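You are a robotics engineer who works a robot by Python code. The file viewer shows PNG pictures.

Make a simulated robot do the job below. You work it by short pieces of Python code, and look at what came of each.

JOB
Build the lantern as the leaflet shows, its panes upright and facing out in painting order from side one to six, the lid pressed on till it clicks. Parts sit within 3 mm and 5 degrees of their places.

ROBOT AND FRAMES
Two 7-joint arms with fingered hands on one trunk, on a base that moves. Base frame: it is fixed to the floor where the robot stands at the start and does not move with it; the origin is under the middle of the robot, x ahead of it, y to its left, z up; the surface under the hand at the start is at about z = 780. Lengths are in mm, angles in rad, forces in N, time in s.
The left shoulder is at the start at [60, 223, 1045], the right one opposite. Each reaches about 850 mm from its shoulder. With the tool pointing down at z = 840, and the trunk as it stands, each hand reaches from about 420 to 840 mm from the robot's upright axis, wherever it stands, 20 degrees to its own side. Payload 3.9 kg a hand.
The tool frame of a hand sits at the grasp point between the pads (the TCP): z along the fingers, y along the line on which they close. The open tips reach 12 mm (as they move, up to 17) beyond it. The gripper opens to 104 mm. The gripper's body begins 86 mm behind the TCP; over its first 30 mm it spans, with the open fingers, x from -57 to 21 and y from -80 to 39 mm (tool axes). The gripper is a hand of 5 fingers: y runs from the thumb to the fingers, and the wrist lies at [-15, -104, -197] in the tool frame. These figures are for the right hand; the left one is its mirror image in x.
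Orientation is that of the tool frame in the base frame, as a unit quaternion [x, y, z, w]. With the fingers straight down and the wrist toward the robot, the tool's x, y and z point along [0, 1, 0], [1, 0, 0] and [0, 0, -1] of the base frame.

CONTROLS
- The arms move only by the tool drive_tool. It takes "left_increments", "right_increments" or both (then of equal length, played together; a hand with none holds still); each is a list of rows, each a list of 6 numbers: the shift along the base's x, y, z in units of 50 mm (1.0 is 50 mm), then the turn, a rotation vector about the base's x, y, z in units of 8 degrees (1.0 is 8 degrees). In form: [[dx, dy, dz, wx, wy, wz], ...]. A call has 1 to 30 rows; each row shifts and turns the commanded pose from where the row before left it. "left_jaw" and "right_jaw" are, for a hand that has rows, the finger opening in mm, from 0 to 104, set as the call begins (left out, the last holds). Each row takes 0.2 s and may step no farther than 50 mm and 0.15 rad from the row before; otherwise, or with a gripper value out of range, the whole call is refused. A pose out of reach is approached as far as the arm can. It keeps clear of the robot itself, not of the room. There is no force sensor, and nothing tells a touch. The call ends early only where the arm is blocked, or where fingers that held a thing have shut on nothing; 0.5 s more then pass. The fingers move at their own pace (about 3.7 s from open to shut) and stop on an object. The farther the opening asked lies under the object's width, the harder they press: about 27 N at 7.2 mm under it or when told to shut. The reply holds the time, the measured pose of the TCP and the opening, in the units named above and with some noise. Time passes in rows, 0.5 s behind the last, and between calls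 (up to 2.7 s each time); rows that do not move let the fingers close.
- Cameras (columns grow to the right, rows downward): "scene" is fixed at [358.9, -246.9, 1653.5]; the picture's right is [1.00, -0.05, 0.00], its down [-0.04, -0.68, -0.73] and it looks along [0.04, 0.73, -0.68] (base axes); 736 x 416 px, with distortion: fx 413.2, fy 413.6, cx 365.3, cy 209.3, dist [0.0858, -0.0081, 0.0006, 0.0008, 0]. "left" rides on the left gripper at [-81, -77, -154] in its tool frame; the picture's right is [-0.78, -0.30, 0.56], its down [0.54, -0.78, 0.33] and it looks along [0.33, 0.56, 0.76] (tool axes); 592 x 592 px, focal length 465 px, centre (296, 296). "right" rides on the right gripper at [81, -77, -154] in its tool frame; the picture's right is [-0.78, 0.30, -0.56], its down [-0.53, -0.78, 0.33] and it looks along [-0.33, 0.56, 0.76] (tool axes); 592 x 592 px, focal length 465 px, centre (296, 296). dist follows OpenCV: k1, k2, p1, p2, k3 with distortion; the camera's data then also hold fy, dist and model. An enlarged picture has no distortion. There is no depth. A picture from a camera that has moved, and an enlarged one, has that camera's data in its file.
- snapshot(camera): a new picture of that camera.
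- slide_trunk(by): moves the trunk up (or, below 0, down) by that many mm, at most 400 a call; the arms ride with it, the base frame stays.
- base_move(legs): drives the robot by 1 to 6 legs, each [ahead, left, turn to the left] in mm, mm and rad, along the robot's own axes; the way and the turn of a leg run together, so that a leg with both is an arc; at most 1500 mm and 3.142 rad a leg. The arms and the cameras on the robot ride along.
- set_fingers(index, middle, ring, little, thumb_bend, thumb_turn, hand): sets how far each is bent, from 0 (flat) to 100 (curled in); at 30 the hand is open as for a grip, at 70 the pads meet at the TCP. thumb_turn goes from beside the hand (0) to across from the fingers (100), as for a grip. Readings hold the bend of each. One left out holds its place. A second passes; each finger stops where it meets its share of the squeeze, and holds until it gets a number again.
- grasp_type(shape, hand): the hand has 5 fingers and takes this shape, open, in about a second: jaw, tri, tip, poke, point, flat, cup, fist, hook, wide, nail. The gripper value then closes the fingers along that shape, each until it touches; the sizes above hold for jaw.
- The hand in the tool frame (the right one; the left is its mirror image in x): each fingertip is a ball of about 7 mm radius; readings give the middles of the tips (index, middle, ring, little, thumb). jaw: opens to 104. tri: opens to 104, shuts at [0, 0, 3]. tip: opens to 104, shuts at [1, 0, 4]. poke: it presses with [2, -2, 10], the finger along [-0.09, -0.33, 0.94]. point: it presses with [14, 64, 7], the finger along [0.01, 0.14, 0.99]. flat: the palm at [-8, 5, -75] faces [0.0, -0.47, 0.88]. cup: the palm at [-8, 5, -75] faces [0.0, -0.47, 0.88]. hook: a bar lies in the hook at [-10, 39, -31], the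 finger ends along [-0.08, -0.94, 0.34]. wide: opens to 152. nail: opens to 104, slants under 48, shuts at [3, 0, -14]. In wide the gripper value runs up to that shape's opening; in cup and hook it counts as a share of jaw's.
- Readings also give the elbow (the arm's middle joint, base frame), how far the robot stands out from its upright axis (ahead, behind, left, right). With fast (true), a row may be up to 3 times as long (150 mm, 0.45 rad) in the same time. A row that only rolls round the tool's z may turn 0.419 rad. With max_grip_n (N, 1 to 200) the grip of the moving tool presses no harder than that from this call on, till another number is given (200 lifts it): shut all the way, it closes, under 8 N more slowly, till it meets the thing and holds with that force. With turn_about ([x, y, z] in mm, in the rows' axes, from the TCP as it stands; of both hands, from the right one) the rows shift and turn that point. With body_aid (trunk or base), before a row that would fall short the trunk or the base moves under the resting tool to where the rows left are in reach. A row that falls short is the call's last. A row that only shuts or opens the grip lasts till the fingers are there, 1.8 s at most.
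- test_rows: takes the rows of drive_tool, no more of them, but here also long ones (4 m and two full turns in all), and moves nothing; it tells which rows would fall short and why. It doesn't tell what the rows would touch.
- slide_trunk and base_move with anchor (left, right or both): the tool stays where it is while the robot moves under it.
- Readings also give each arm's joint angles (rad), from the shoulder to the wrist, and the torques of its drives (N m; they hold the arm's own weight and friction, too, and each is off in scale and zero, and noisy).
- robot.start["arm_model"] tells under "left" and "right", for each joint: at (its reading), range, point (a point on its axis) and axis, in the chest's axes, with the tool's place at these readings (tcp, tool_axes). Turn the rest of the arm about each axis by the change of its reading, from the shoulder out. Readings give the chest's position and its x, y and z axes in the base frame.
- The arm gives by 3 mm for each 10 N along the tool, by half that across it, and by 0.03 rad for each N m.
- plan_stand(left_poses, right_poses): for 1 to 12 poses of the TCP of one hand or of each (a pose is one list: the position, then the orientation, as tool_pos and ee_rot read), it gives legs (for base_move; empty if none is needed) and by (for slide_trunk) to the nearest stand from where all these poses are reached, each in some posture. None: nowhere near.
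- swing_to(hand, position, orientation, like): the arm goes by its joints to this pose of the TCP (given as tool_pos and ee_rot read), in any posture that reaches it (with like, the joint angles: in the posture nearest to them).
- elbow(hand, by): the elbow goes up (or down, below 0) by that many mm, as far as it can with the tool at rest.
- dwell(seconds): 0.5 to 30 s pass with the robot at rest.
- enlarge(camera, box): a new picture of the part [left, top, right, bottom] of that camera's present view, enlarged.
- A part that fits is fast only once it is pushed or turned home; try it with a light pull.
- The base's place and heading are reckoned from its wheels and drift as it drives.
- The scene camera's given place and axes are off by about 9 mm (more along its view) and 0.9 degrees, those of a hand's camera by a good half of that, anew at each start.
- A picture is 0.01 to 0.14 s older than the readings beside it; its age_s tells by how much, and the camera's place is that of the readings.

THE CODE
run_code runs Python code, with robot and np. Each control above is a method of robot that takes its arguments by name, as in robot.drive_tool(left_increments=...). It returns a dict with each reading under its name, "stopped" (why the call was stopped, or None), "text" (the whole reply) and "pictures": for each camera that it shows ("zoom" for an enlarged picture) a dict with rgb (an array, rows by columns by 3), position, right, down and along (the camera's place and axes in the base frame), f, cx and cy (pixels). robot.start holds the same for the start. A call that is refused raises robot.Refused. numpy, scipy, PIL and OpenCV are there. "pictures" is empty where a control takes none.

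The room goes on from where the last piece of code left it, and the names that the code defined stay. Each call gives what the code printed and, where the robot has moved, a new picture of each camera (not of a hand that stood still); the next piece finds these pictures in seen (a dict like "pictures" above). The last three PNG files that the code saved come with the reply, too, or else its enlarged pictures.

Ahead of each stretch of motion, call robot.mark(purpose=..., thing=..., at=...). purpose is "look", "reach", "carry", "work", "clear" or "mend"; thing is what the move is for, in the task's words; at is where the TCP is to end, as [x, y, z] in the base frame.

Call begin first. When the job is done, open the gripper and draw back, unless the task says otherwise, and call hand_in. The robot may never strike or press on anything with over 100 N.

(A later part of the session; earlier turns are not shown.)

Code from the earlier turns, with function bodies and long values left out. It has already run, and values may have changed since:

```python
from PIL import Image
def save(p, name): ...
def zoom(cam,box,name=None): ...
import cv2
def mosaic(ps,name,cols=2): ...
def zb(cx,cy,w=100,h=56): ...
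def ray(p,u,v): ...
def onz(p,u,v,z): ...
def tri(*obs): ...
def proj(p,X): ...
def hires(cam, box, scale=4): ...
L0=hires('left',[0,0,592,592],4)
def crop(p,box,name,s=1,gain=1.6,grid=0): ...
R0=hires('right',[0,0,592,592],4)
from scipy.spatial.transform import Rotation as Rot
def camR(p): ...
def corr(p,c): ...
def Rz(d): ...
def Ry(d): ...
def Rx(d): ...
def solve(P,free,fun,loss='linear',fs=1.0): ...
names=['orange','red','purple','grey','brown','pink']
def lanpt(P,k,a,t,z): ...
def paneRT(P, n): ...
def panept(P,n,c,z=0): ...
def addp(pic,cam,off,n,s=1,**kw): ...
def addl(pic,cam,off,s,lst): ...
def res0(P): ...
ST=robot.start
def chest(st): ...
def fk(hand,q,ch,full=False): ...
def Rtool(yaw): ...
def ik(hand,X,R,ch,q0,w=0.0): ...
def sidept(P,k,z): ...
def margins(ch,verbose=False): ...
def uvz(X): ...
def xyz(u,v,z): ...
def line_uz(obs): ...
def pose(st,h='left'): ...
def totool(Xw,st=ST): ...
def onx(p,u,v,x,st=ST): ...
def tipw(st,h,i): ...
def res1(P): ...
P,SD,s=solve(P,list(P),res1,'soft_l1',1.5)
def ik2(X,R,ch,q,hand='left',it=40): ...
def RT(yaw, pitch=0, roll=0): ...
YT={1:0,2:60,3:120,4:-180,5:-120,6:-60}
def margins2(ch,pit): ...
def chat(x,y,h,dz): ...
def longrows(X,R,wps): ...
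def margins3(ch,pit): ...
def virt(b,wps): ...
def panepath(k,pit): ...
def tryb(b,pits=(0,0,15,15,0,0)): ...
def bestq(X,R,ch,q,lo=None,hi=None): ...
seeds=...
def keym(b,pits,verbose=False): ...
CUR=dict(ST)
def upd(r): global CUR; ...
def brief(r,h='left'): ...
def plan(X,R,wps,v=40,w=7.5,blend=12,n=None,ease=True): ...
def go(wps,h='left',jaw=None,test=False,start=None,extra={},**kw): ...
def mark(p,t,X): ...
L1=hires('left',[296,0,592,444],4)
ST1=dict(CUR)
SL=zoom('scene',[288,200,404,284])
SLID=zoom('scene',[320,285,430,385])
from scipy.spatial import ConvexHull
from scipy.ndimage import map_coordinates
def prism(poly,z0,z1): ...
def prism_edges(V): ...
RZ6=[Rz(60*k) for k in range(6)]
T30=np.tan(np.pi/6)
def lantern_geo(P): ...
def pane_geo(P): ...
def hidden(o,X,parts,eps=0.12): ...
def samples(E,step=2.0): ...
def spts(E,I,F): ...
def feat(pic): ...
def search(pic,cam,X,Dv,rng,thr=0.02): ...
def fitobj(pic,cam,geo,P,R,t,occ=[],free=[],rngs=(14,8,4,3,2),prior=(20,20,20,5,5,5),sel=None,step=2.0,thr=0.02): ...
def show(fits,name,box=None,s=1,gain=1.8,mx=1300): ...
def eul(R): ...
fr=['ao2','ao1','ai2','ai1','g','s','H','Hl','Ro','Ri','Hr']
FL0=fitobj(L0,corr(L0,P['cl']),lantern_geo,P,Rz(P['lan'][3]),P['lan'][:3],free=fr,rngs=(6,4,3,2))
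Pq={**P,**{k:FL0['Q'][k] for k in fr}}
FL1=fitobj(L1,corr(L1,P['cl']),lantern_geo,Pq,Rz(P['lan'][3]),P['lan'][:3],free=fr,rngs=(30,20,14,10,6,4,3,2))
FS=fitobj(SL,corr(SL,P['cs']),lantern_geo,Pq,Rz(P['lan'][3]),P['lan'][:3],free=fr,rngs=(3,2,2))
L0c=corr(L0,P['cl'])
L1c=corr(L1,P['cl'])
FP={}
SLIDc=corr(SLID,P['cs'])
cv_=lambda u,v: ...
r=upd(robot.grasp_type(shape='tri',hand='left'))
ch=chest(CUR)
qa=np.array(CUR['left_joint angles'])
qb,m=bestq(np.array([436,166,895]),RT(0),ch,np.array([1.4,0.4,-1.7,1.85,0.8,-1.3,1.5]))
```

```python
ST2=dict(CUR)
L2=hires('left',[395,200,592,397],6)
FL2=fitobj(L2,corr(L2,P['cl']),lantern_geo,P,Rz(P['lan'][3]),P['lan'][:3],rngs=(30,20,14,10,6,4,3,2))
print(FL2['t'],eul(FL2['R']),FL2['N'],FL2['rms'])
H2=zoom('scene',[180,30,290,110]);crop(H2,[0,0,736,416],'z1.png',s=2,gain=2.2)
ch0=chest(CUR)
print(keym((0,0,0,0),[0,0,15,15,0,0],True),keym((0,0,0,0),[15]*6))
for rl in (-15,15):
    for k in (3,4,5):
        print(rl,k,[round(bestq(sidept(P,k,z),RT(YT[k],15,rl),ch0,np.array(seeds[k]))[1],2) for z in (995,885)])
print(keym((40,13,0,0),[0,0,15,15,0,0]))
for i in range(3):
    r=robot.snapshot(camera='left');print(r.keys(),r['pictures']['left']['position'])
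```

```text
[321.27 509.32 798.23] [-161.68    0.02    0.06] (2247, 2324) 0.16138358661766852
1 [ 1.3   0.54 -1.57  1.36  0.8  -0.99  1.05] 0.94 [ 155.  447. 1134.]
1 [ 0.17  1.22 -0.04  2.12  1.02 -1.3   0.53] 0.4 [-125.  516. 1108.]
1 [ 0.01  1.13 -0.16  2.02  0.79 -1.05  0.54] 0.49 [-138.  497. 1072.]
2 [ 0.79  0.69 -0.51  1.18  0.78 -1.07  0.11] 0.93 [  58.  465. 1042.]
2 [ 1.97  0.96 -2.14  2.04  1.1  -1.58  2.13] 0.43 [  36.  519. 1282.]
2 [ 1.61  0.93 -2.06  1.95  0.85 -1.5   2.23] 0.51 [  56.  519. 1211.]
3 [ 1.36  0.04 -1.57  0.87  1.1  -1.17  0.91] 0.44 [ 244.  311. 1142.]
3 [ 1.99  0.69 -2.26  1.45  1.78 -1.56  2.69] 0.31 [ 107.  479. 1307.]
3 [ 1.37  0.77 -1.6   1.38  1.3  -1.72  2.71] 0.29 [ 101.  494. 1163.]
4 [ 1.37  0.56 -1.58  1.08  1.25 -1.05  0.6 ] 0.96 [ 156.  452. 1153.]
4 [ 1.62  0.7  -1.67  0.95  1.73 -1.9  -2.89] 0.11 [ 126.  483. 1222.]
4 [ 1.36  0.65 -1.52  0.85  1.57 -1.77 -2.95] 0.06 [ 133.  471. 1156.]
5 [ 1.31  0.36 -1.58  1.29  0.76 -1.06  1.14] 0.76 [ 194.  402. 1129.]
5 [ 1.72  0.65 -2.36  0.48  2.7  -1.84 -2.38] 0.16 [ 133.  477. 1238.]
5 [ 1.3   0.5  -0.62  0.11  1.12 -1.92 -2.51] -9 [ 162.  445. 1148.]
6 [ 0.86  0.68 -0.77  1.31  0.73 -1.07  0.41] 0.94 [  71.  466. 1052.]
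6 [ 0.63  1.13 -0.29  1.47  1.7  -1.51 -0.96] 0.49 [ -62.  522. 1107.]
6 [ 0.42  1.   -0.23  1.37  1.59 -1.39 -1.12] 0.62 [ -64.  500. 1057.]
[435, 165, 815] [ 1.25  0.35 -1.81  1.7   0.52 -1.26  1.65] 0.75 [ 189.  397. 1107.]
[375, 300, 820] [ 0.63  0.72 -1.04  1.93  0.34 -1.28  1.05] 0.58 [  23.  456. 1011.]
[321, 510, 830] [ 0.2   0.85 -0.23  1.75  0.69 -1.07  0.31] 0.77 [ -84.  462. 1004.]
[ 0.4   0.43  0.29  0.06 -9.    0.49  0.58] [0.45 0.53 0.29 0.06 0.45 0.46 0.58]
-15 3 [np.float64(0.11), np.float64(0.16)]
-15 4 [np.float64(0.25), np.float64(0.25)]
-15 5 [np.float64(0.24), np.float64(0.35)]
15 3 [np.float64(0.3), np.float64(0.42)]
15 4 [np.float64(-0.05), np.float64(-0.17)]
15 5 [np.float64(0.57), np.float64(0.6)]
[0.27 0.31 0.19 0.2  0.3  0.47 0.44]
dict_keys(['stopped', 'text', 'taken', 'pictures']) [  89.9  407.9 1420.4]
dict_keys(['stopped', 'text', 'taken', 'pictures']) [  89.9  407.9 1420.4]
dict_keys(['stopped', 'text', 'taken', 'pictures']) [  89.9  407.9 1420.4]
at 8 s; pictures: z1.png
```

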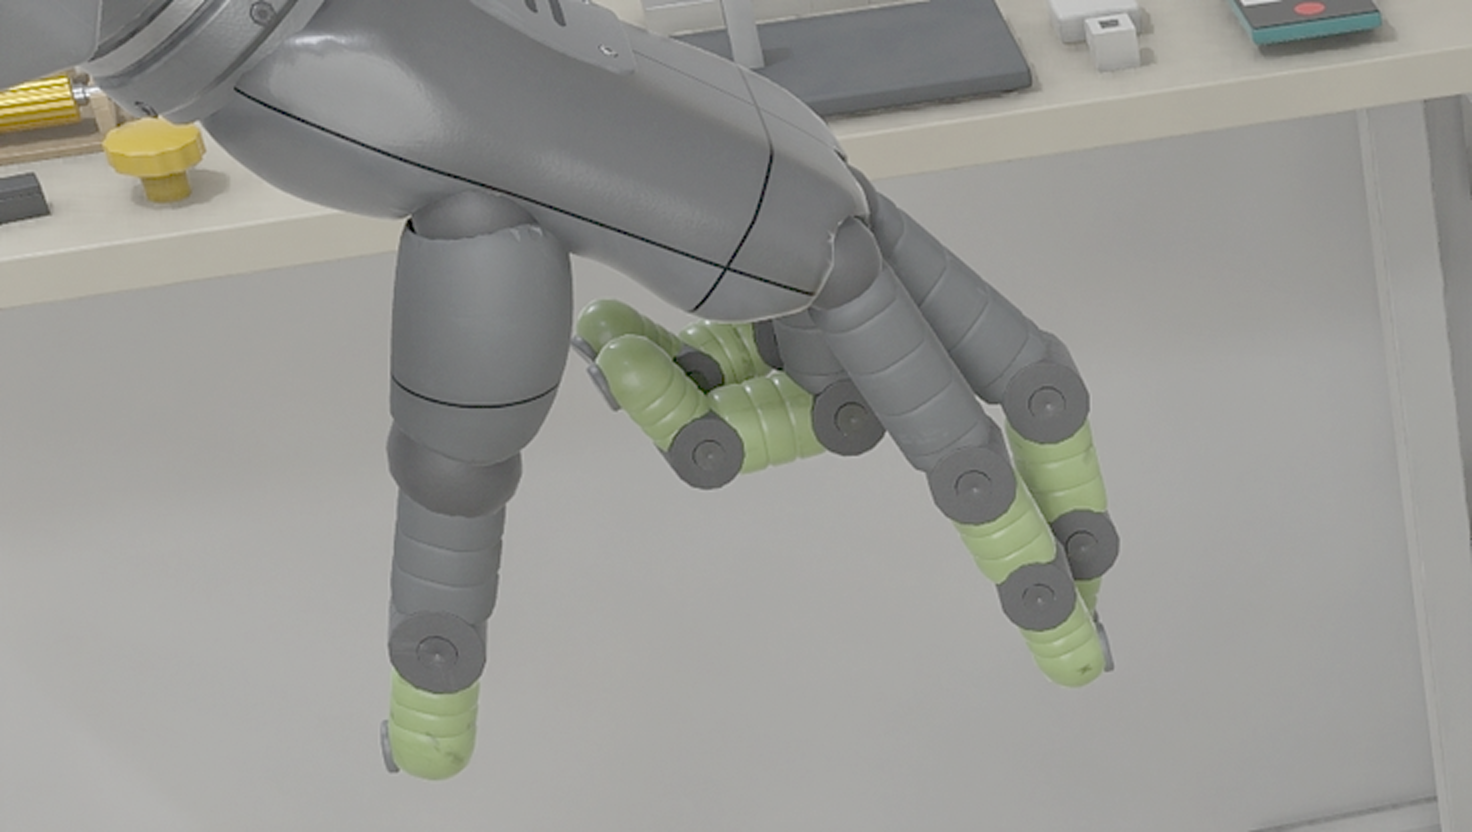

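```python
def swing(X,R,q,h='left'):
    r=upd(robot.swing_to(hand=h,position=[float(x) for x in X],orientation=[float(x) for x in Rot.from_matrix(R).as_quat()],like=[float(x) for x in q]));brief(r,h);return r
VIEWS=[(ST,FL0),(ST1,FL1),(ST2,FL2)]
CMD=(np.array([435.6,165.8,880.]),RT(0))
mark('reach','candle',[435.6,165.8,821])
r=swing(*CMD,[1.3,0.35,-1.6,1.8,0.65,-1.4,1.5])
```

```text
t 13.9 stopped None pos [435.3 166.  880.4] uvz [465.43  20.52 880.4 ] yaw,roll,pitch [-0.21 -0.16  0.03] gap 101.8
 q [1.272, 0.391, -1.646, 1.82, 0.592, -1.403, 1.541] tau [16.11, -0.91, 6.01, 1.36, -0.76, -0.04, 0.04] elbow [185.0, 413.2, 1119.4] chest [-22.8, -9.5, 1214.9]
 bend [31.0, 30.0, 95.0, 96.0, 30.0, 97.0] tips [[-9.6, 57.2, 3.8], [8.9, 59.2, 4.4], [24.5, -6.2, -54.7], [36.5, -8.3, -62.0], [0.2, -60.3, 1.9]]
at 14 s; pictures: scene, left
```

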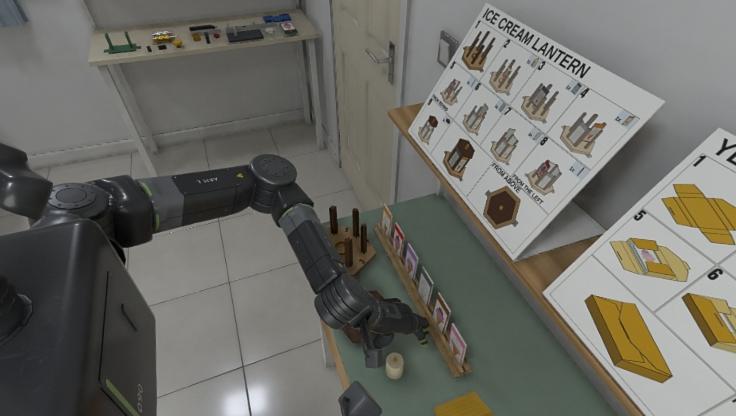

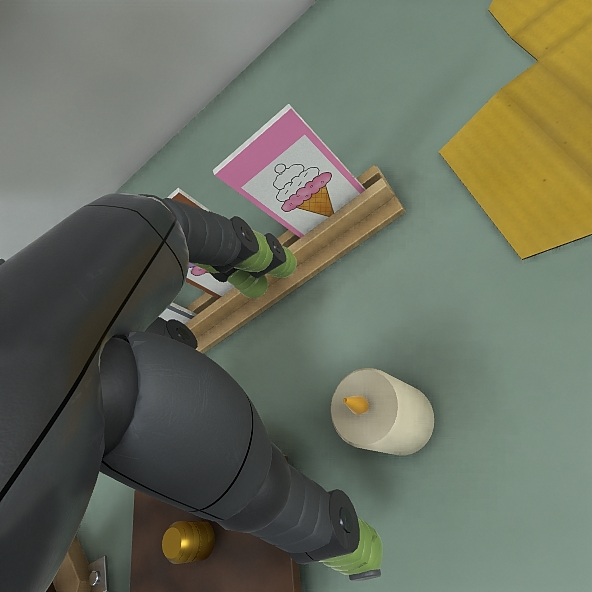

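```python
ST3=dict(CUR)
C3=zoom('left',[315,345,450,480]);K3=zoom('left',[200,90,420,310]);S3=zoom('scene',[345,310,475,390])
P.update(Rc=19.,Hc=44.,cc=1.0)
def candle_geo_for(o):
    def g(P):
        an=np.linspace(0,2*np.pi,49);E=[]
        ring=lambda r,z:np.stack([r*np.cos(an),r*np.sin(an),0*an+z],1)
        rs=[ring(P['Rc']-P['cc'],0),ring(P['Rc'],-P['Hc'])]
        for c in rs: E+=list(zip(c[:-1],c[1:]))
        a0=np.arctan2(o[1],o[0]);da=np.arccos(min(1,P['Rc']/np.hypot(*o[:2])))
        for a in (a0+da,a0-da): E.append(([P['Rc']*np.cos(a),P['Rc']*np.sin(a),-2],[P['Rc']*np.cos(a),P['Rc']*np.sin(a),-P['Hc']]))
        return [np.r_[rs[0],ring(P['Rc'],-P['cc']),rs[1]]],np.array(E)
    return g
t=np.array([435.6,165.8,825.3]);C3c=corr(C3,P['cl'])
FC=fitobj(C3,C3c,candle_geo_for(C3c['position']-t),P,np.eye(3),t,free=['Hc','cc'],rngs=(24,14,8,4,3,2),prior=(20,20,20,.02,.02,.02),step=1,thr=0.012)
print(FC['t'],FC['N'],FC['rms'],FC['Q']['Hc'],FC['Q']['cc'])
FC2=fitobj(SLID,SLIDc,candle_geo_for(SLIDc['position']-t),P,np.eye(3),t,free=['Hc','Rc'],rngs=(4,3,2),prior=(20,20,.02,.02,.02,.02),step=1,thr=0.012)
print(FC2['t'],FC2['N'],FC2['rms'],FC2['Q']['Hc'],FC2['Q']['Rc'])
R,t=paneRT(P,'pink')
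F_=fitobj(K3,corr(K3,P['cl']),pane_geo,P,R,t,free=['T'],rngs=(14,8,4,3,2),sel=lambda X:X[:,2]>-60,step=1,prior=(5,5,5,3,3,3))
print(uvz(F_['t']),eul(F_['R']),F_['N'],round(F_['rms'],2),F_['Q']['T'])
show([FC],'z1.png',s=2);show([F_],'z2.png',s=2);crop(S3,[0,0,736,416],'z3.png',s=2)
```

```text
[436.51 165.76 825.44] (218, 227) 0.24689314713455562 45.36392615375737 1.5148426581271148
[435.38 165.66 825.3 ] (209, 230) 0.3689008240865099 45.107710744598855 18.877842706870744
[596.2   -2.21 887.11] [-160.26    5.57   -0.92] (249, 292) 0.43 3.7489382290117925
at 14 s; pictures: z1.png, z2.png, z3.png
```

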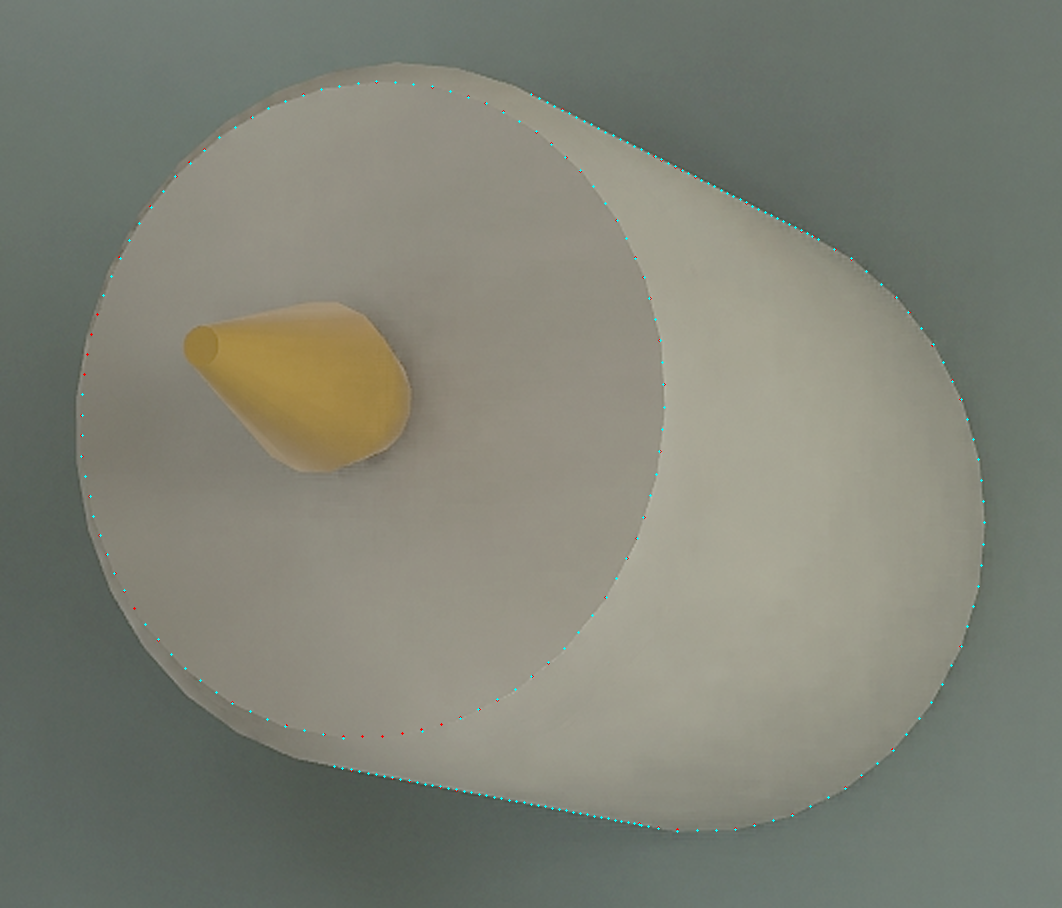

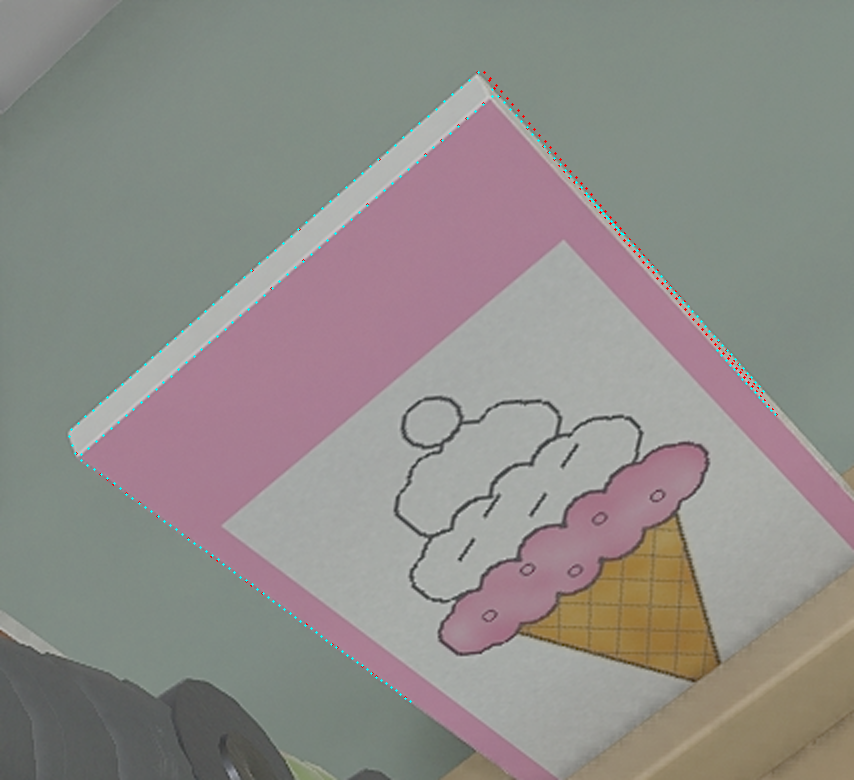

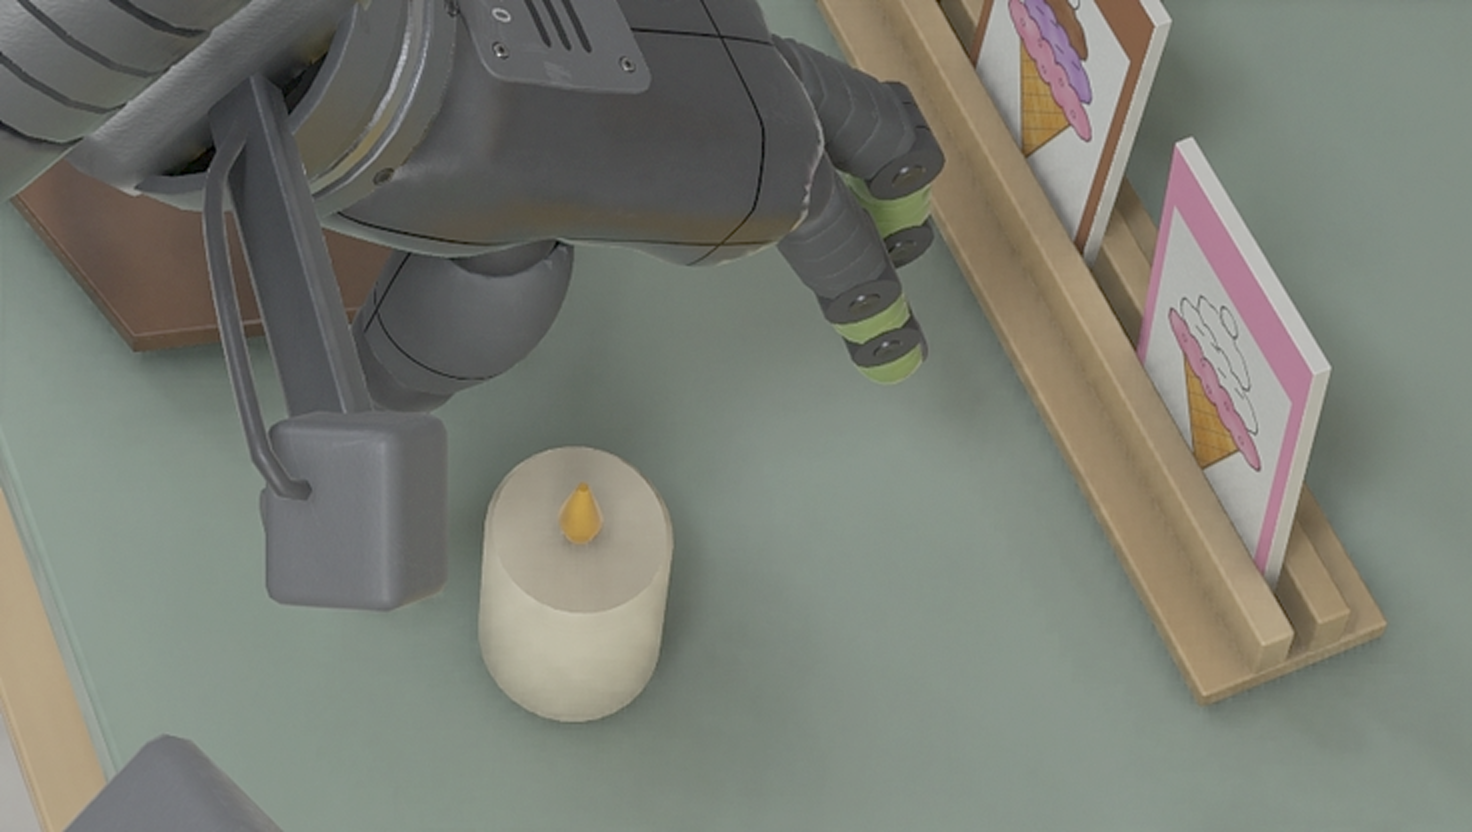

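```python
FLOG=[]
def mv(wps,**kw):
    global CMD
    r=go(wps,start=CMD,**kw)
    if isinstance(r,dict):
        CMD=(np.array(wps[-1][0],float),wps[-1][1]) if not r['stopped'] else pose(r)
        FLOG.append((r['left_bend'],r['left_fingertips']))
        if r['stopped']: print(r['text'])
    return r
def grip(jaw,n=None,rows=1):
    a=dict(left_increments=[[0]*6]*rows,left_jaw=float(jaw))
    if n: a['max_grip_n']=n
    r=upd(robot.drive_tool(**a));brief(r);FLOG.append((r['left_bend'],r['left_fingertips']));return r
P.update(Hc=45.2,cc=1.5)
r=mv([([436.0,165.7,822],RT(0))],jaw=50,v=15)
if r and not r['stopped']: r=grip(0,12)
```

```text
t 15.4 stopped None pos [435.8 165.2 823.8] uvz [465.65  19.6  823.8 ] yaw,roll,pitch [-0.21 -0.23  0.12] gap 49.4
 q [1.185, 0.365, -1.707, 1.723, 0.49, -1.311, 1.574] tau [15.45, -0.72, 5.5, 1.69, -0.85, -0.02, 0.09] elbow [182.1, 401.3, 1092.3] chest [-23.3, -9.7, 1215.8]
 bend [51.0, 51.0, 95.0, 96.0, 50.0, 100.0] tips [[-8.8, 31.4, 4.5], [8.1, 31.7, 3.1], [24.5, -6.2, -54.7], [35.8, -7.7, -61.8], [-0.2, -32.6, 2.7]]
t 17.2 stopped None pos [435.8 165.3 821.5] uvz [465.68  19.7  821.5 ] yaw,roll,pitch [-0.21 -0.23  0.12] gap 30.7
 q [1.187, 0.365, -1.707, 1.724, 0.49, -1.311, 1.574] tau [15.44, -1.5, 5.54, 1.22, -0.73, -0.04, 0.06] elbow [176.4, 401.4, 1092.0] chest [-23.4, -9.6, 1215.8]
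 bend [59.0, 59.0, 98.0, 99.0, 57.0, 100.0] tips [[-9.1, 21.1, 4.5], [9.0, 21.7, 4.2], [24.6, -7.5, -60.6], [36.3, -6.7, -65.5], [-0.5, -24.9, 3.2]]
at 17 s; pictures: scene, left
```

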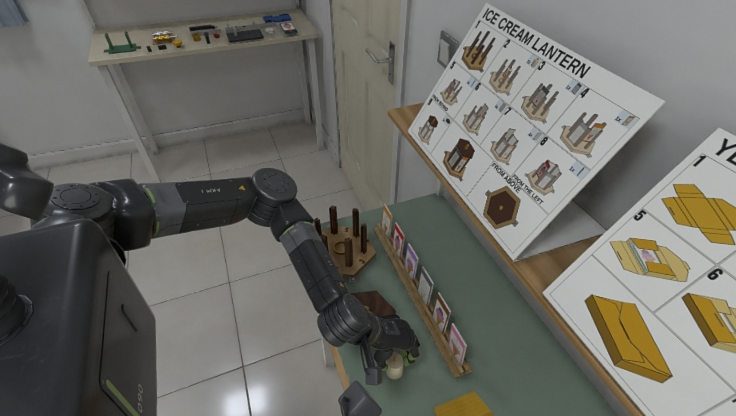

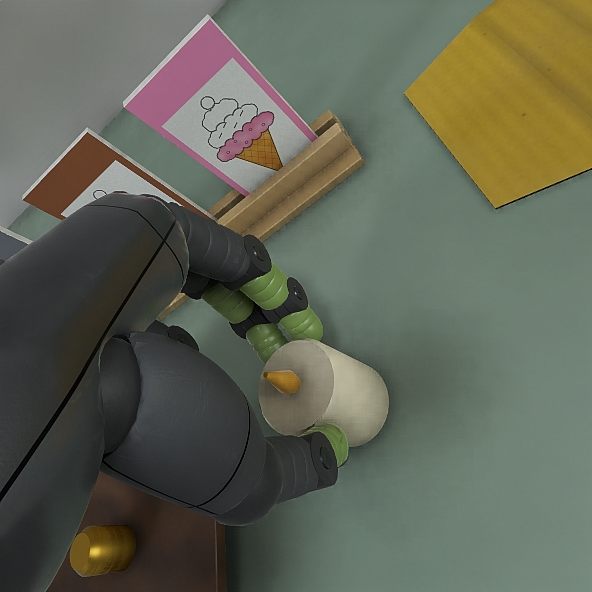

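```python
ST4=dict(CUR)
C4=zoom('left',[150,210,410,470]);S4=zoom('scene',[335,320,445,390]);C4c=corr(C4,P['cl'])
t=np.array([435.6,165.8,825.3])
FC=fitobj(C4,C4c,candle_geo_for(C4c['position']-t),P,np.eye(3),t,rngs=(14,8,4,3,2),prior=(20,20,20,3,3,.02),step=1,thr=0.012)
print(FC['t'],eul(FC['R']),FC['N'],FC['rms'],totool(FC['t'],CUR))
show([FC],'z1.png',box=[0,0,592,592],s=2);crop(S4,[0,0,736,416],'z2.png',s=2,gain=2)
Lc=corr(seen['left'],P['cl'])
print(onx(Lc,256,256,-20,CUR),onx(Lc,296,294,-17.5,CUR),onx(Lc,324,457,-10,CUR))
H2c=corr(H2,P['cs'])
for n,uv,x in [('itip',(1070,655),-9.6),('ttip',(433,740),0),('iDIP',(1039,595),-17),('iPIP',(973,486),-20),('iMCP',(840,262),-14),('mPIP',(1047,403),0),('mDIP',(1083,545),1),('rPIP',(851,418),20),('rDIP',(708,454),19),('rtip',(628,368),25.6),('lDIP',(694,375),33),('lPIP',(785,340),37),('tIP',(437,652),-10),('tMCP',(455,462),0),('tCMC',(480,225),0)]:
    print(n,onx(H2c,uv[0]/2,uv[1]/2,x,ST2))
```

```text
[436.62 164.94 826.59] [ 0.   -0.05 -0.  ] (195, 227) 0.29090418702870563 [-0.62  0.66 -5.09]
[-20.    35.06 -38.06] [-17.5   30.88 -11.48] [-10.   -33.02 -18.42]
itip [-9.6  59.36  5.93]
ttip [  0.   -57.73   5.16]
iDIP [-17.    54.65 -10.91]
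iPIP [-20.    45.97 -35.48]
iMCP [-14.    31.   -77.24]
mPIP [  0.    64.38 -39.56]
mDIP [  1.    66.71 -10.35]
rPIP [ 20.    30.46 -33.73]
rDIP [ 19.     3.37 -31.76]
rtip [ 25.6   -6.85 -47.36]
lDIP [ 33.     4.85 -40.9 ]
lPIP [ 37.    22.84 -43.07]
tIP [-10.   -52.61 -16.61]
tMCP [  0.   -40.92 -46.43]
tCMC [  0.   -26.56 -87.25]
at 17 s; pictures: z1.png, z2.png
```

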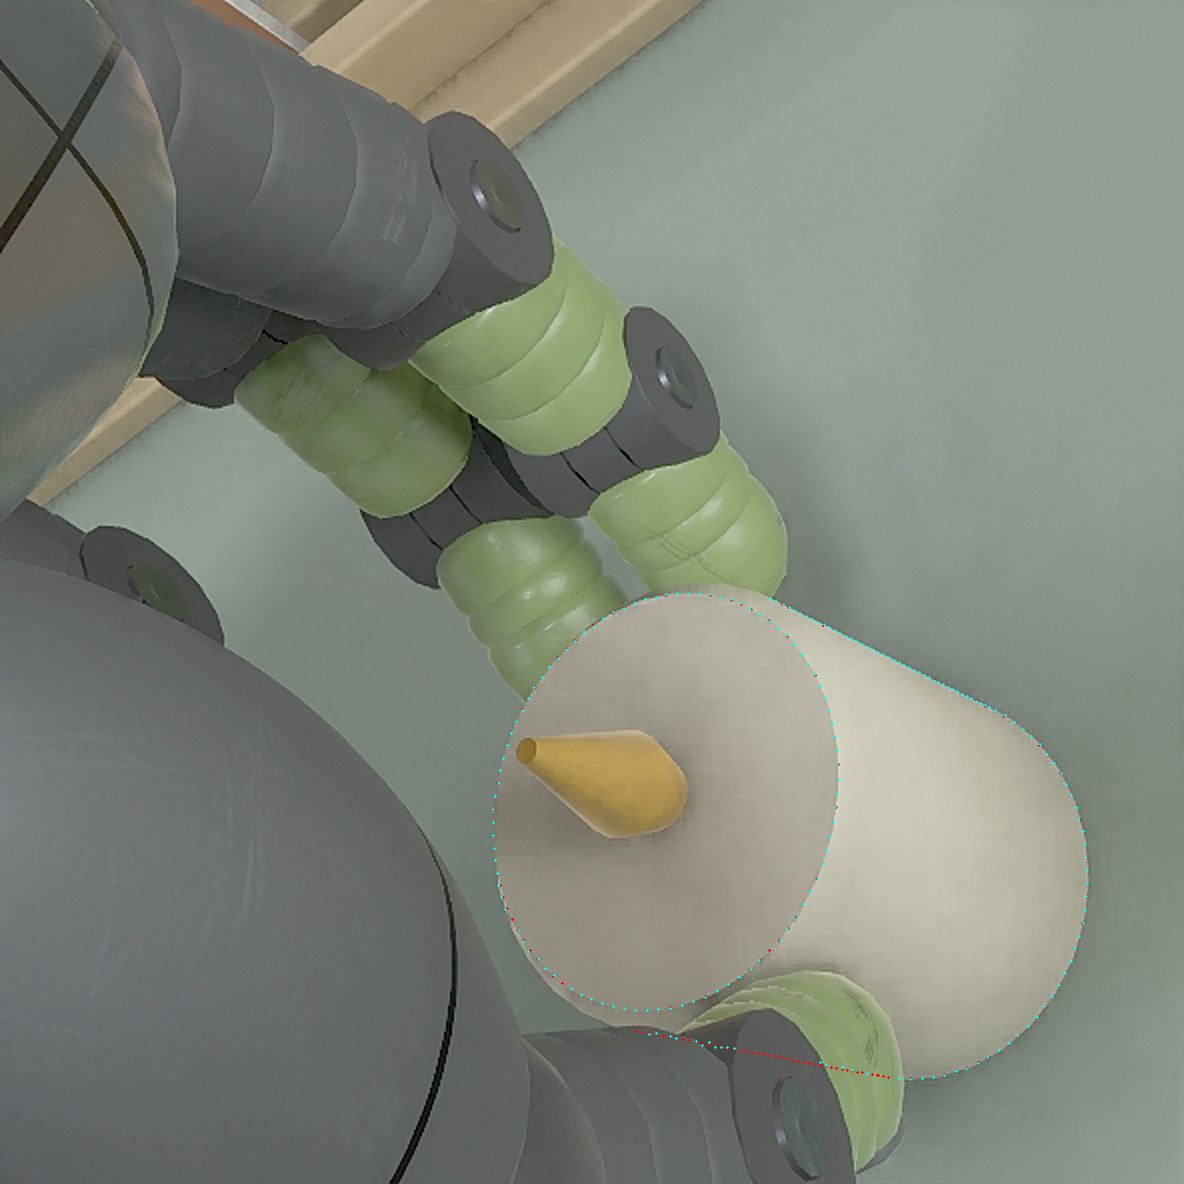

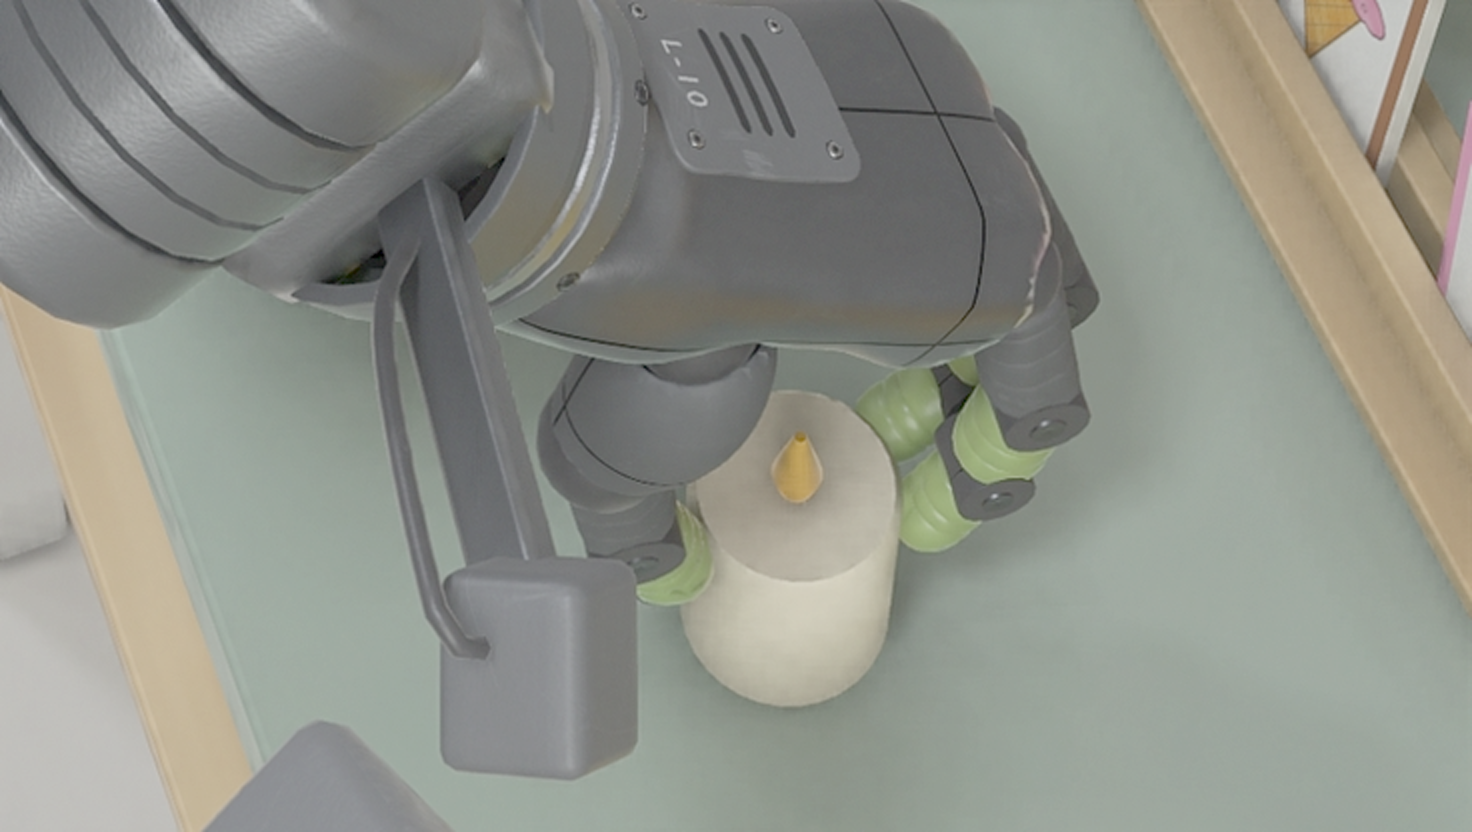

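```python
LC=np.array([320.8,508.7])
mark('carry','candle',[*LC,836])
r=mv([([436,166,865],RT(0)),([355,405,962],RT(-1.5)),([*LC,965],RT(-2)),([*LC,856],RT(-2))],v=38,blend=14)
```

```text
t 21.4 stopped None pos [320.  509.2 857.9] uvz [464.04 382.57 857.9 ] yaw,roll,pitch [-2.18 -0.09 -0.07] gap 29.5
 q [1.25, 1.278, -1.688, 1.803, 0.848, -0.654, 0.853] tau [10.53, 2.09, 6.48, 0.4, -0.49, 0.34, 0.05] elbow [-58.1, 539.4, 1175.1] chest [-23.9, -7.9, 1216.4]
 bend [60.0, 59.0, 100.0, 100.0, 57.0, 100.0] tips [[-8.5, 20.4, 3.8], [9.0, 21.7, 4.2], [25.5, -5.1, -65.7], [36.8, -6.0, -69.3], [0.3, -25.4, 2.1]]
at 21 s; pictures: scene, left
```

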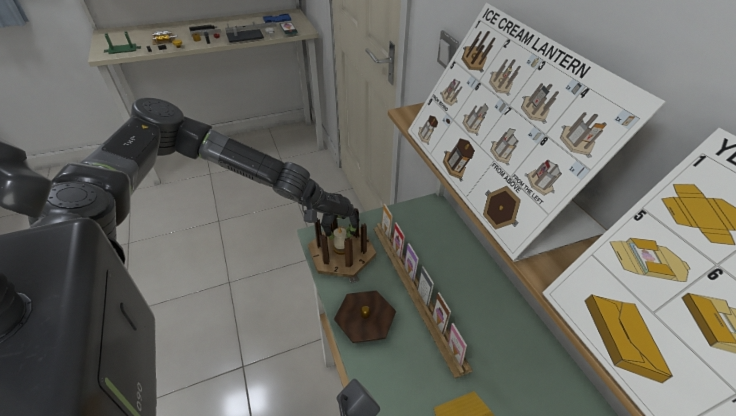

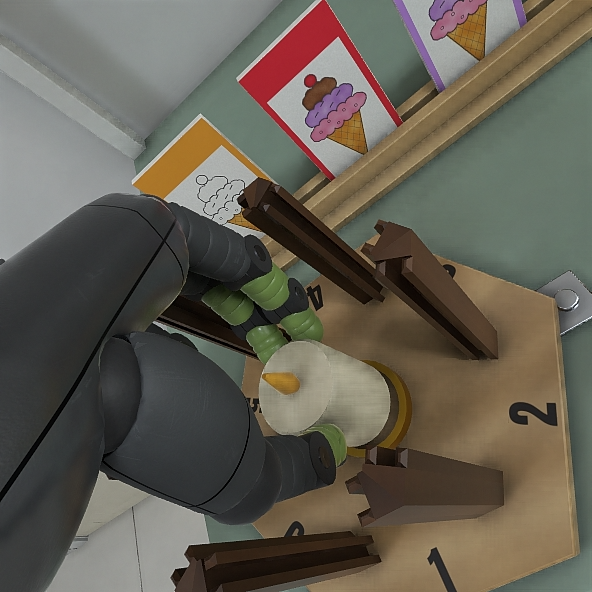

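```python
ST5=dict(CUR)
LAN0=(Rz(P['lan'][3]),P['lan'][:3].copy())
def lanfit(pic,cam,occ=[],rngs=(20,14,10,6,4,3,2),init=None):
    R,t=init or LAN0
    F_=fitobj(pic,cam,lantern_geo,P,R,t,occ=occ,rngs=rngs,step=1.5)
    print('lantern',F_['t'],eul(F_['R']),F_['N'],round(F_['rms'],2));return F_
def relcam(cam,F_):
    # the camera re-placed so that the lantern lies exactly at LAN0
    A=LAN0[0]@F_['R'].T;q=dict(cam)
    q['position']=A@(cam['position']-F_['t'])+LAN0[1]
    for k in ('right','down','along'): q[k]=A@cam[k]
    return q
LANPARTS=[V@LAN0[0].T+LAN0[1] for V in lantern_geo(P)[0]]
L5=hires('left',[148,148,592,592],4);FL5=lanfit(L5,corr(L5,P['cl']),rngs=(30,20,14,10,6,4,3,2));VIEWS.append((ST5,FL5))
c5=relcam(FL5['cam'],FL5)
FS=lanfit(SL,corr(SL,P['cs']),rngs=(3,2,2))
def scam(pic): return relcam(corr(pic,P['cs']),FS)
S5=zoom('scene',[290,205,400,275]);s5=scam(S5)
t=np.array([*LC,861.])
FC=fitobj(L5,c5,candle_geo_for(c5['position']-t),P,np.eye(3),t,occ=LANPARTS,rngs=(24,14,8,4,3,2),prior=(20,20,20,3,3,.02),step=1,thr=0.012)
print(FC['t']-LAN0[1],eul(FC['R']),FC['N'],FC['rms'],FC['t']+FC['R']@[0,0,-45.2]-LAN0[1])
FC2=fitobj(S5,s5,candle_geo_for(s5['position']-t),P,FC['R'],FC['t'],occ=LANPARTS,rngs=(4,3,2),prior=(20,20,.02,.1,.1,.02),step=1,thr=0.012)
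print(FC2['t']-LAN0[1],eul(FC2['R']),FC2['N'],FC2['rms'],FC2['t']+FC2['R']@[0,0,-45.2]-LAN0[1])
def joint(fits,geos,P,R,t,free=[],prior=(20,20,20,5,5,5),wts=None):
    Q=dict(P);Q['d']=np.zeros(6)
    def f(Q):
        R2=Rot.from_rotvec(np.radians(Q['d'][3:])).as_matrix()@R;t2=t+Q['d'][:3];r=[]
        for i,(F_,g) in enumerate(zip(fits,geos)):
            r.append(((proj(F_['cam'],spts(g(Q)[1],F_['I'],F_['F'])@R2.T+t2)-F_['m'])*F_['n']).sum(1)*(wts[i] if wts else 1))
        return np.r_[np.concatenate(r),Q['d']/prior]
    Q,sd,s=solve(Q,['d']+free,f,'cauchy',0.7)
    return Rot.from_rotvec(np.radians(Q['d'][3:])).as_matrix()@R,t+Q['d'][:3],{k:round(float(Q[k]),2) for k in free},round(float(s.fun.std()),2)
R,t_,q_,e=joint([FC,FC2],[candle_geo_for(c5['position']-t),candle_geo_for(s5['position']-t)],P,FC['R'],FC['t'],['Rc','Hc','cc'],(20,20,20,3,3,.02))
print('joint',t_-LAN0[1],eul(R),q_,e,t_+R@[0,0,-q_['Hc']]-LAN0[1])
show([FL5,FC],'z1.png');show([FC2],'z2.png',box=[150,0,600,416],s=3)
```

```text
lantern [321.48 509.84 795.1 ] [-161.69    0.01   -0.01] (1739, 2502) 0.28
lantern [321.11 507.81 796.79] [-161.65    0.09   -0.04] (2308, 2486) 0.33
[-1.12 -0.68 64.97] [ 0.01 -0.6  -1.54] (193, 228) 0.3930695333661404 [-0.65 -1.89 19.79]
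[-1.47 -0.27 64.97] [ 0.01 -0.63 -1.52] (177, 191) 0.44960746515269195 [-0.97 -1.47 19.79]
joint [-1.41 -1.23 65.82] [ 0.01 -0.56 -1.58] {'Rc': 18.92, 'Hc': 44.79, 'cc': 1.52} 0.42 [-0.97 -2.46 21.05]
at 21 s; pictures: z1.png, z2.png
```

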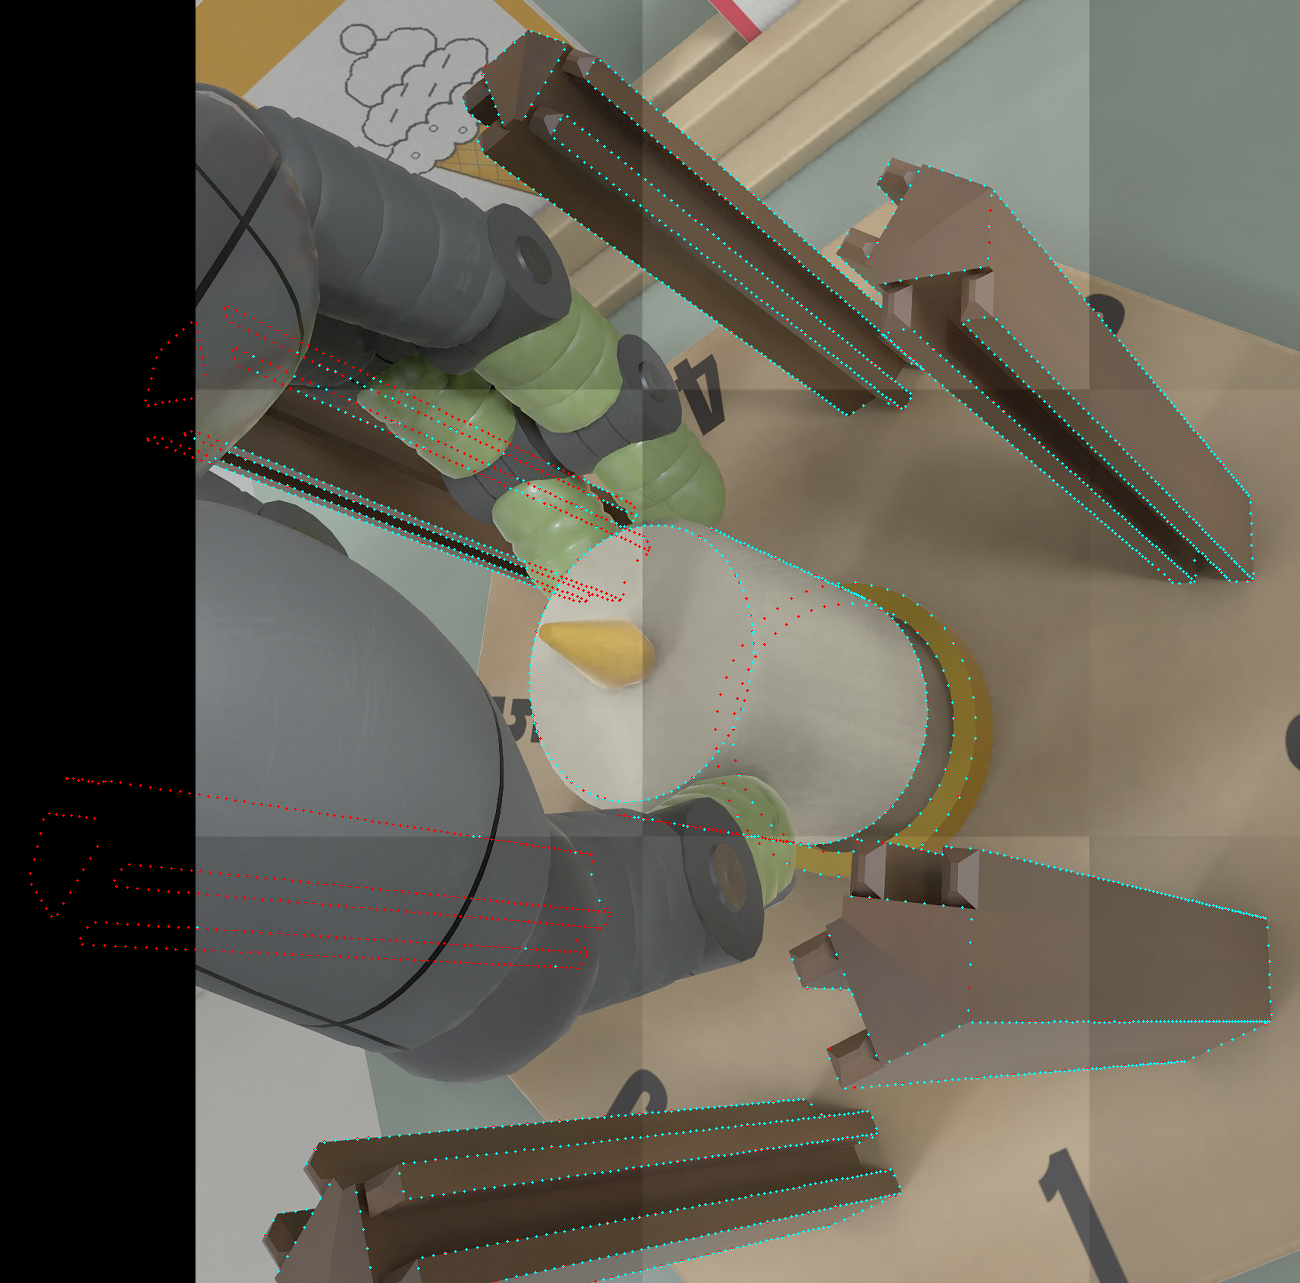

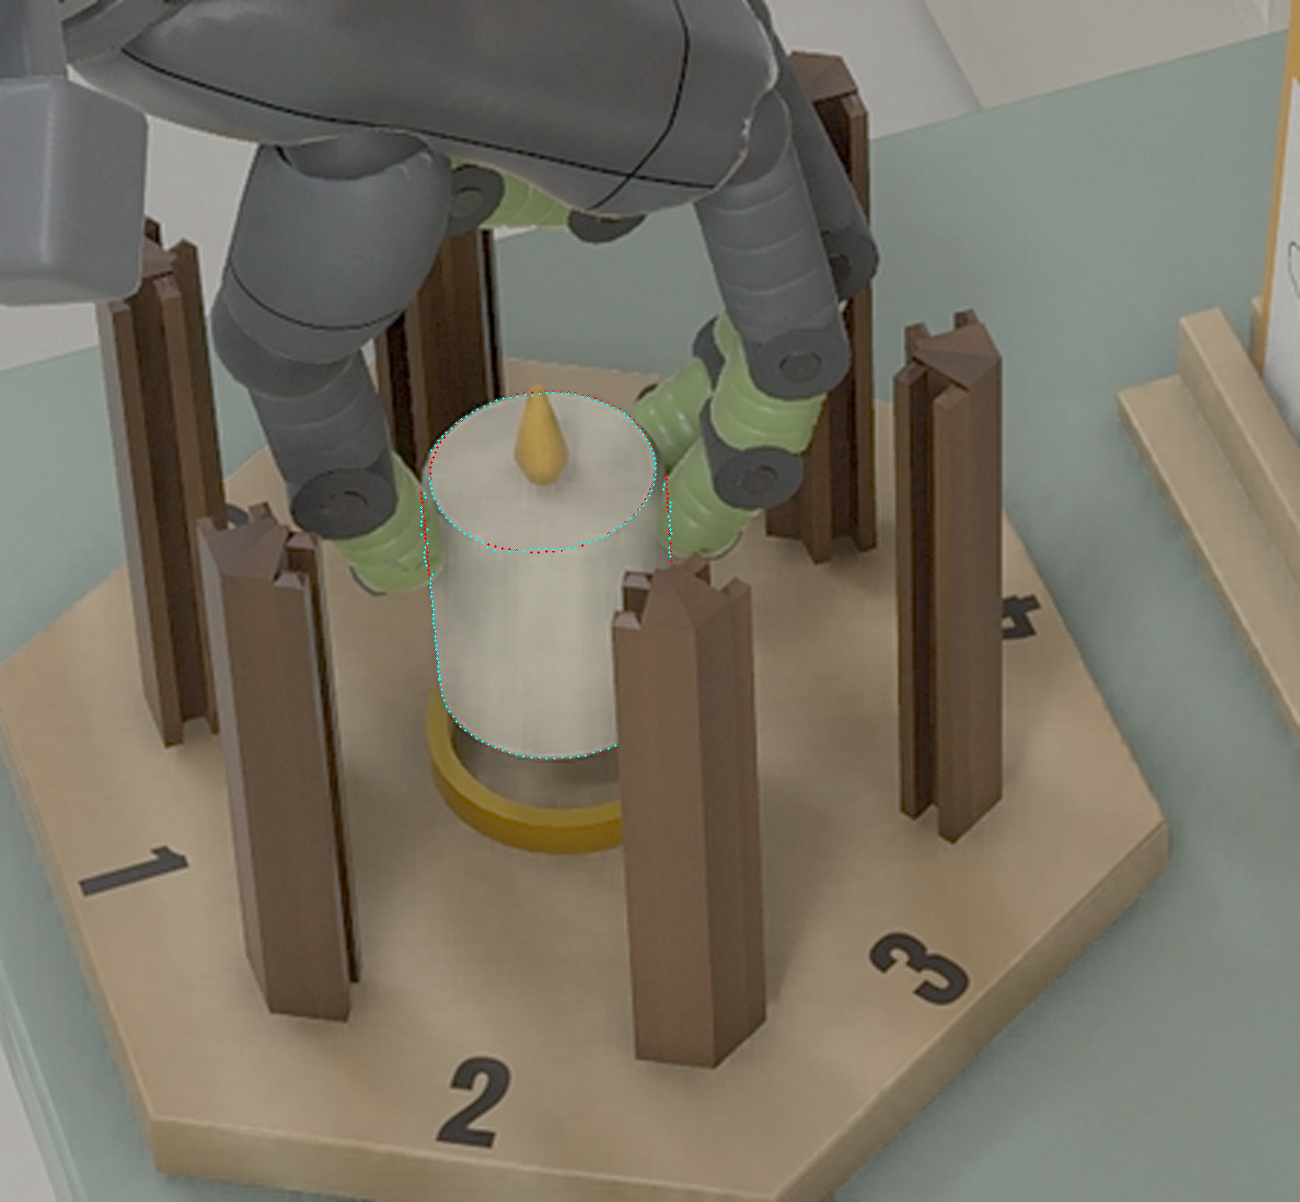

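```python
def retarget(Ro,to,Rw,tw):
    A=Rw@Ro.T
    return (A@(CMD[0]-to)+tw,A@CMD[1])
Rc_=R;foot=LAN0[1]+[-0.9,-2.3,20.7]
r=mv([retarget(Rc_,foot,np.eye(3),LAN0[1]+[0,0,9.5])],v=8)
P.update(Rc=18.94,Hc=44.9)
def meas_candle(z):
    L=hires('left',[222,148,592,592],4);FL=lanfit(L,corr(L,P['cl']),rngs=(30,20,14,10,6,4,3,2));VIEWS.append((dict(CUR),FL));c=relcam(FL['cam'],FL)
    S=zoom('scene',[290,205,400,275]);s=scam(S);t=LAN0[1]+[0,0,z+45]
    g1,g2=candle_geo_for(c['position']-t),candle_geo_for(s['position']-t)
    F1=fitobj(L,c,g1,P,np.eye(3),t,occ=LANPARTS,rngs=(14,8,4,3,2),prior=(20,20,20,3,3,.02),step=1,thr=0.012)
    F2=fitobj(S,s,g2,P,F1['R'],F1['t'],occ=LANPARTS,rngs=(3,2),prior=(20,20,.02,.1,.1,.02),step=1,thr=0.012)
    R,t_,q_,e=joint([F1,F2],[g1,g2],P,F1['R'],F1['t'],[],(20,20,20,3,3,.02))
    print('hand',F1['t']+F1['R']@[0,0,-P['Hc']]-LAN0[1],'joint foot',t_+R@[0,0,-P['Hc']]-LAN0[1],eul(R),e)
    show([F1],'z1.png');show([F2],'z2.png',box=[150,0,600,416],s=2)
    return R,t_+R@[0,0,-P['Hc']]
Rc_,foot=meas_candle(9.5)
```

```text
t 22.5 stopped None pos [322.  511.9 844.8] uvz [466.78 384.5  844.8 ] yaw,roll,pitch [-2.09  1.54 -0.14] gap 29.5
 q [1.225, 1.251, -1.688, 1.782, 0.789, -0.658, 0.888] tau [11.19, 2.6, 6.3, 0.17, -0.33, 0.46, 0.03] elbow [-53.2, 541.3, 1172.8] chest [-23.9, -8.0, 1216.4]
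 bend [60.0, 59.0, 100.0, 100.0, 57.0, 100.0] tips [[-8.5, 20.4, 3.8], [9.0, 21.7, 4.2], [25.5, -5.1, -65.7], [36.8, -6.0, -69.3], [0.3, -25.4, 2.1]]
lantern [321.29 509.51 795.69] [-161.68    0.01    0.13] (1435, 2523) 0.27
hand [0.8  0.58 8.31] joint foot [0.77 0.54 8.38] [ 0.   -0.07 -0.03] 0.39
at 22 s; pictures: scene, left, z1.png, z2.png
```

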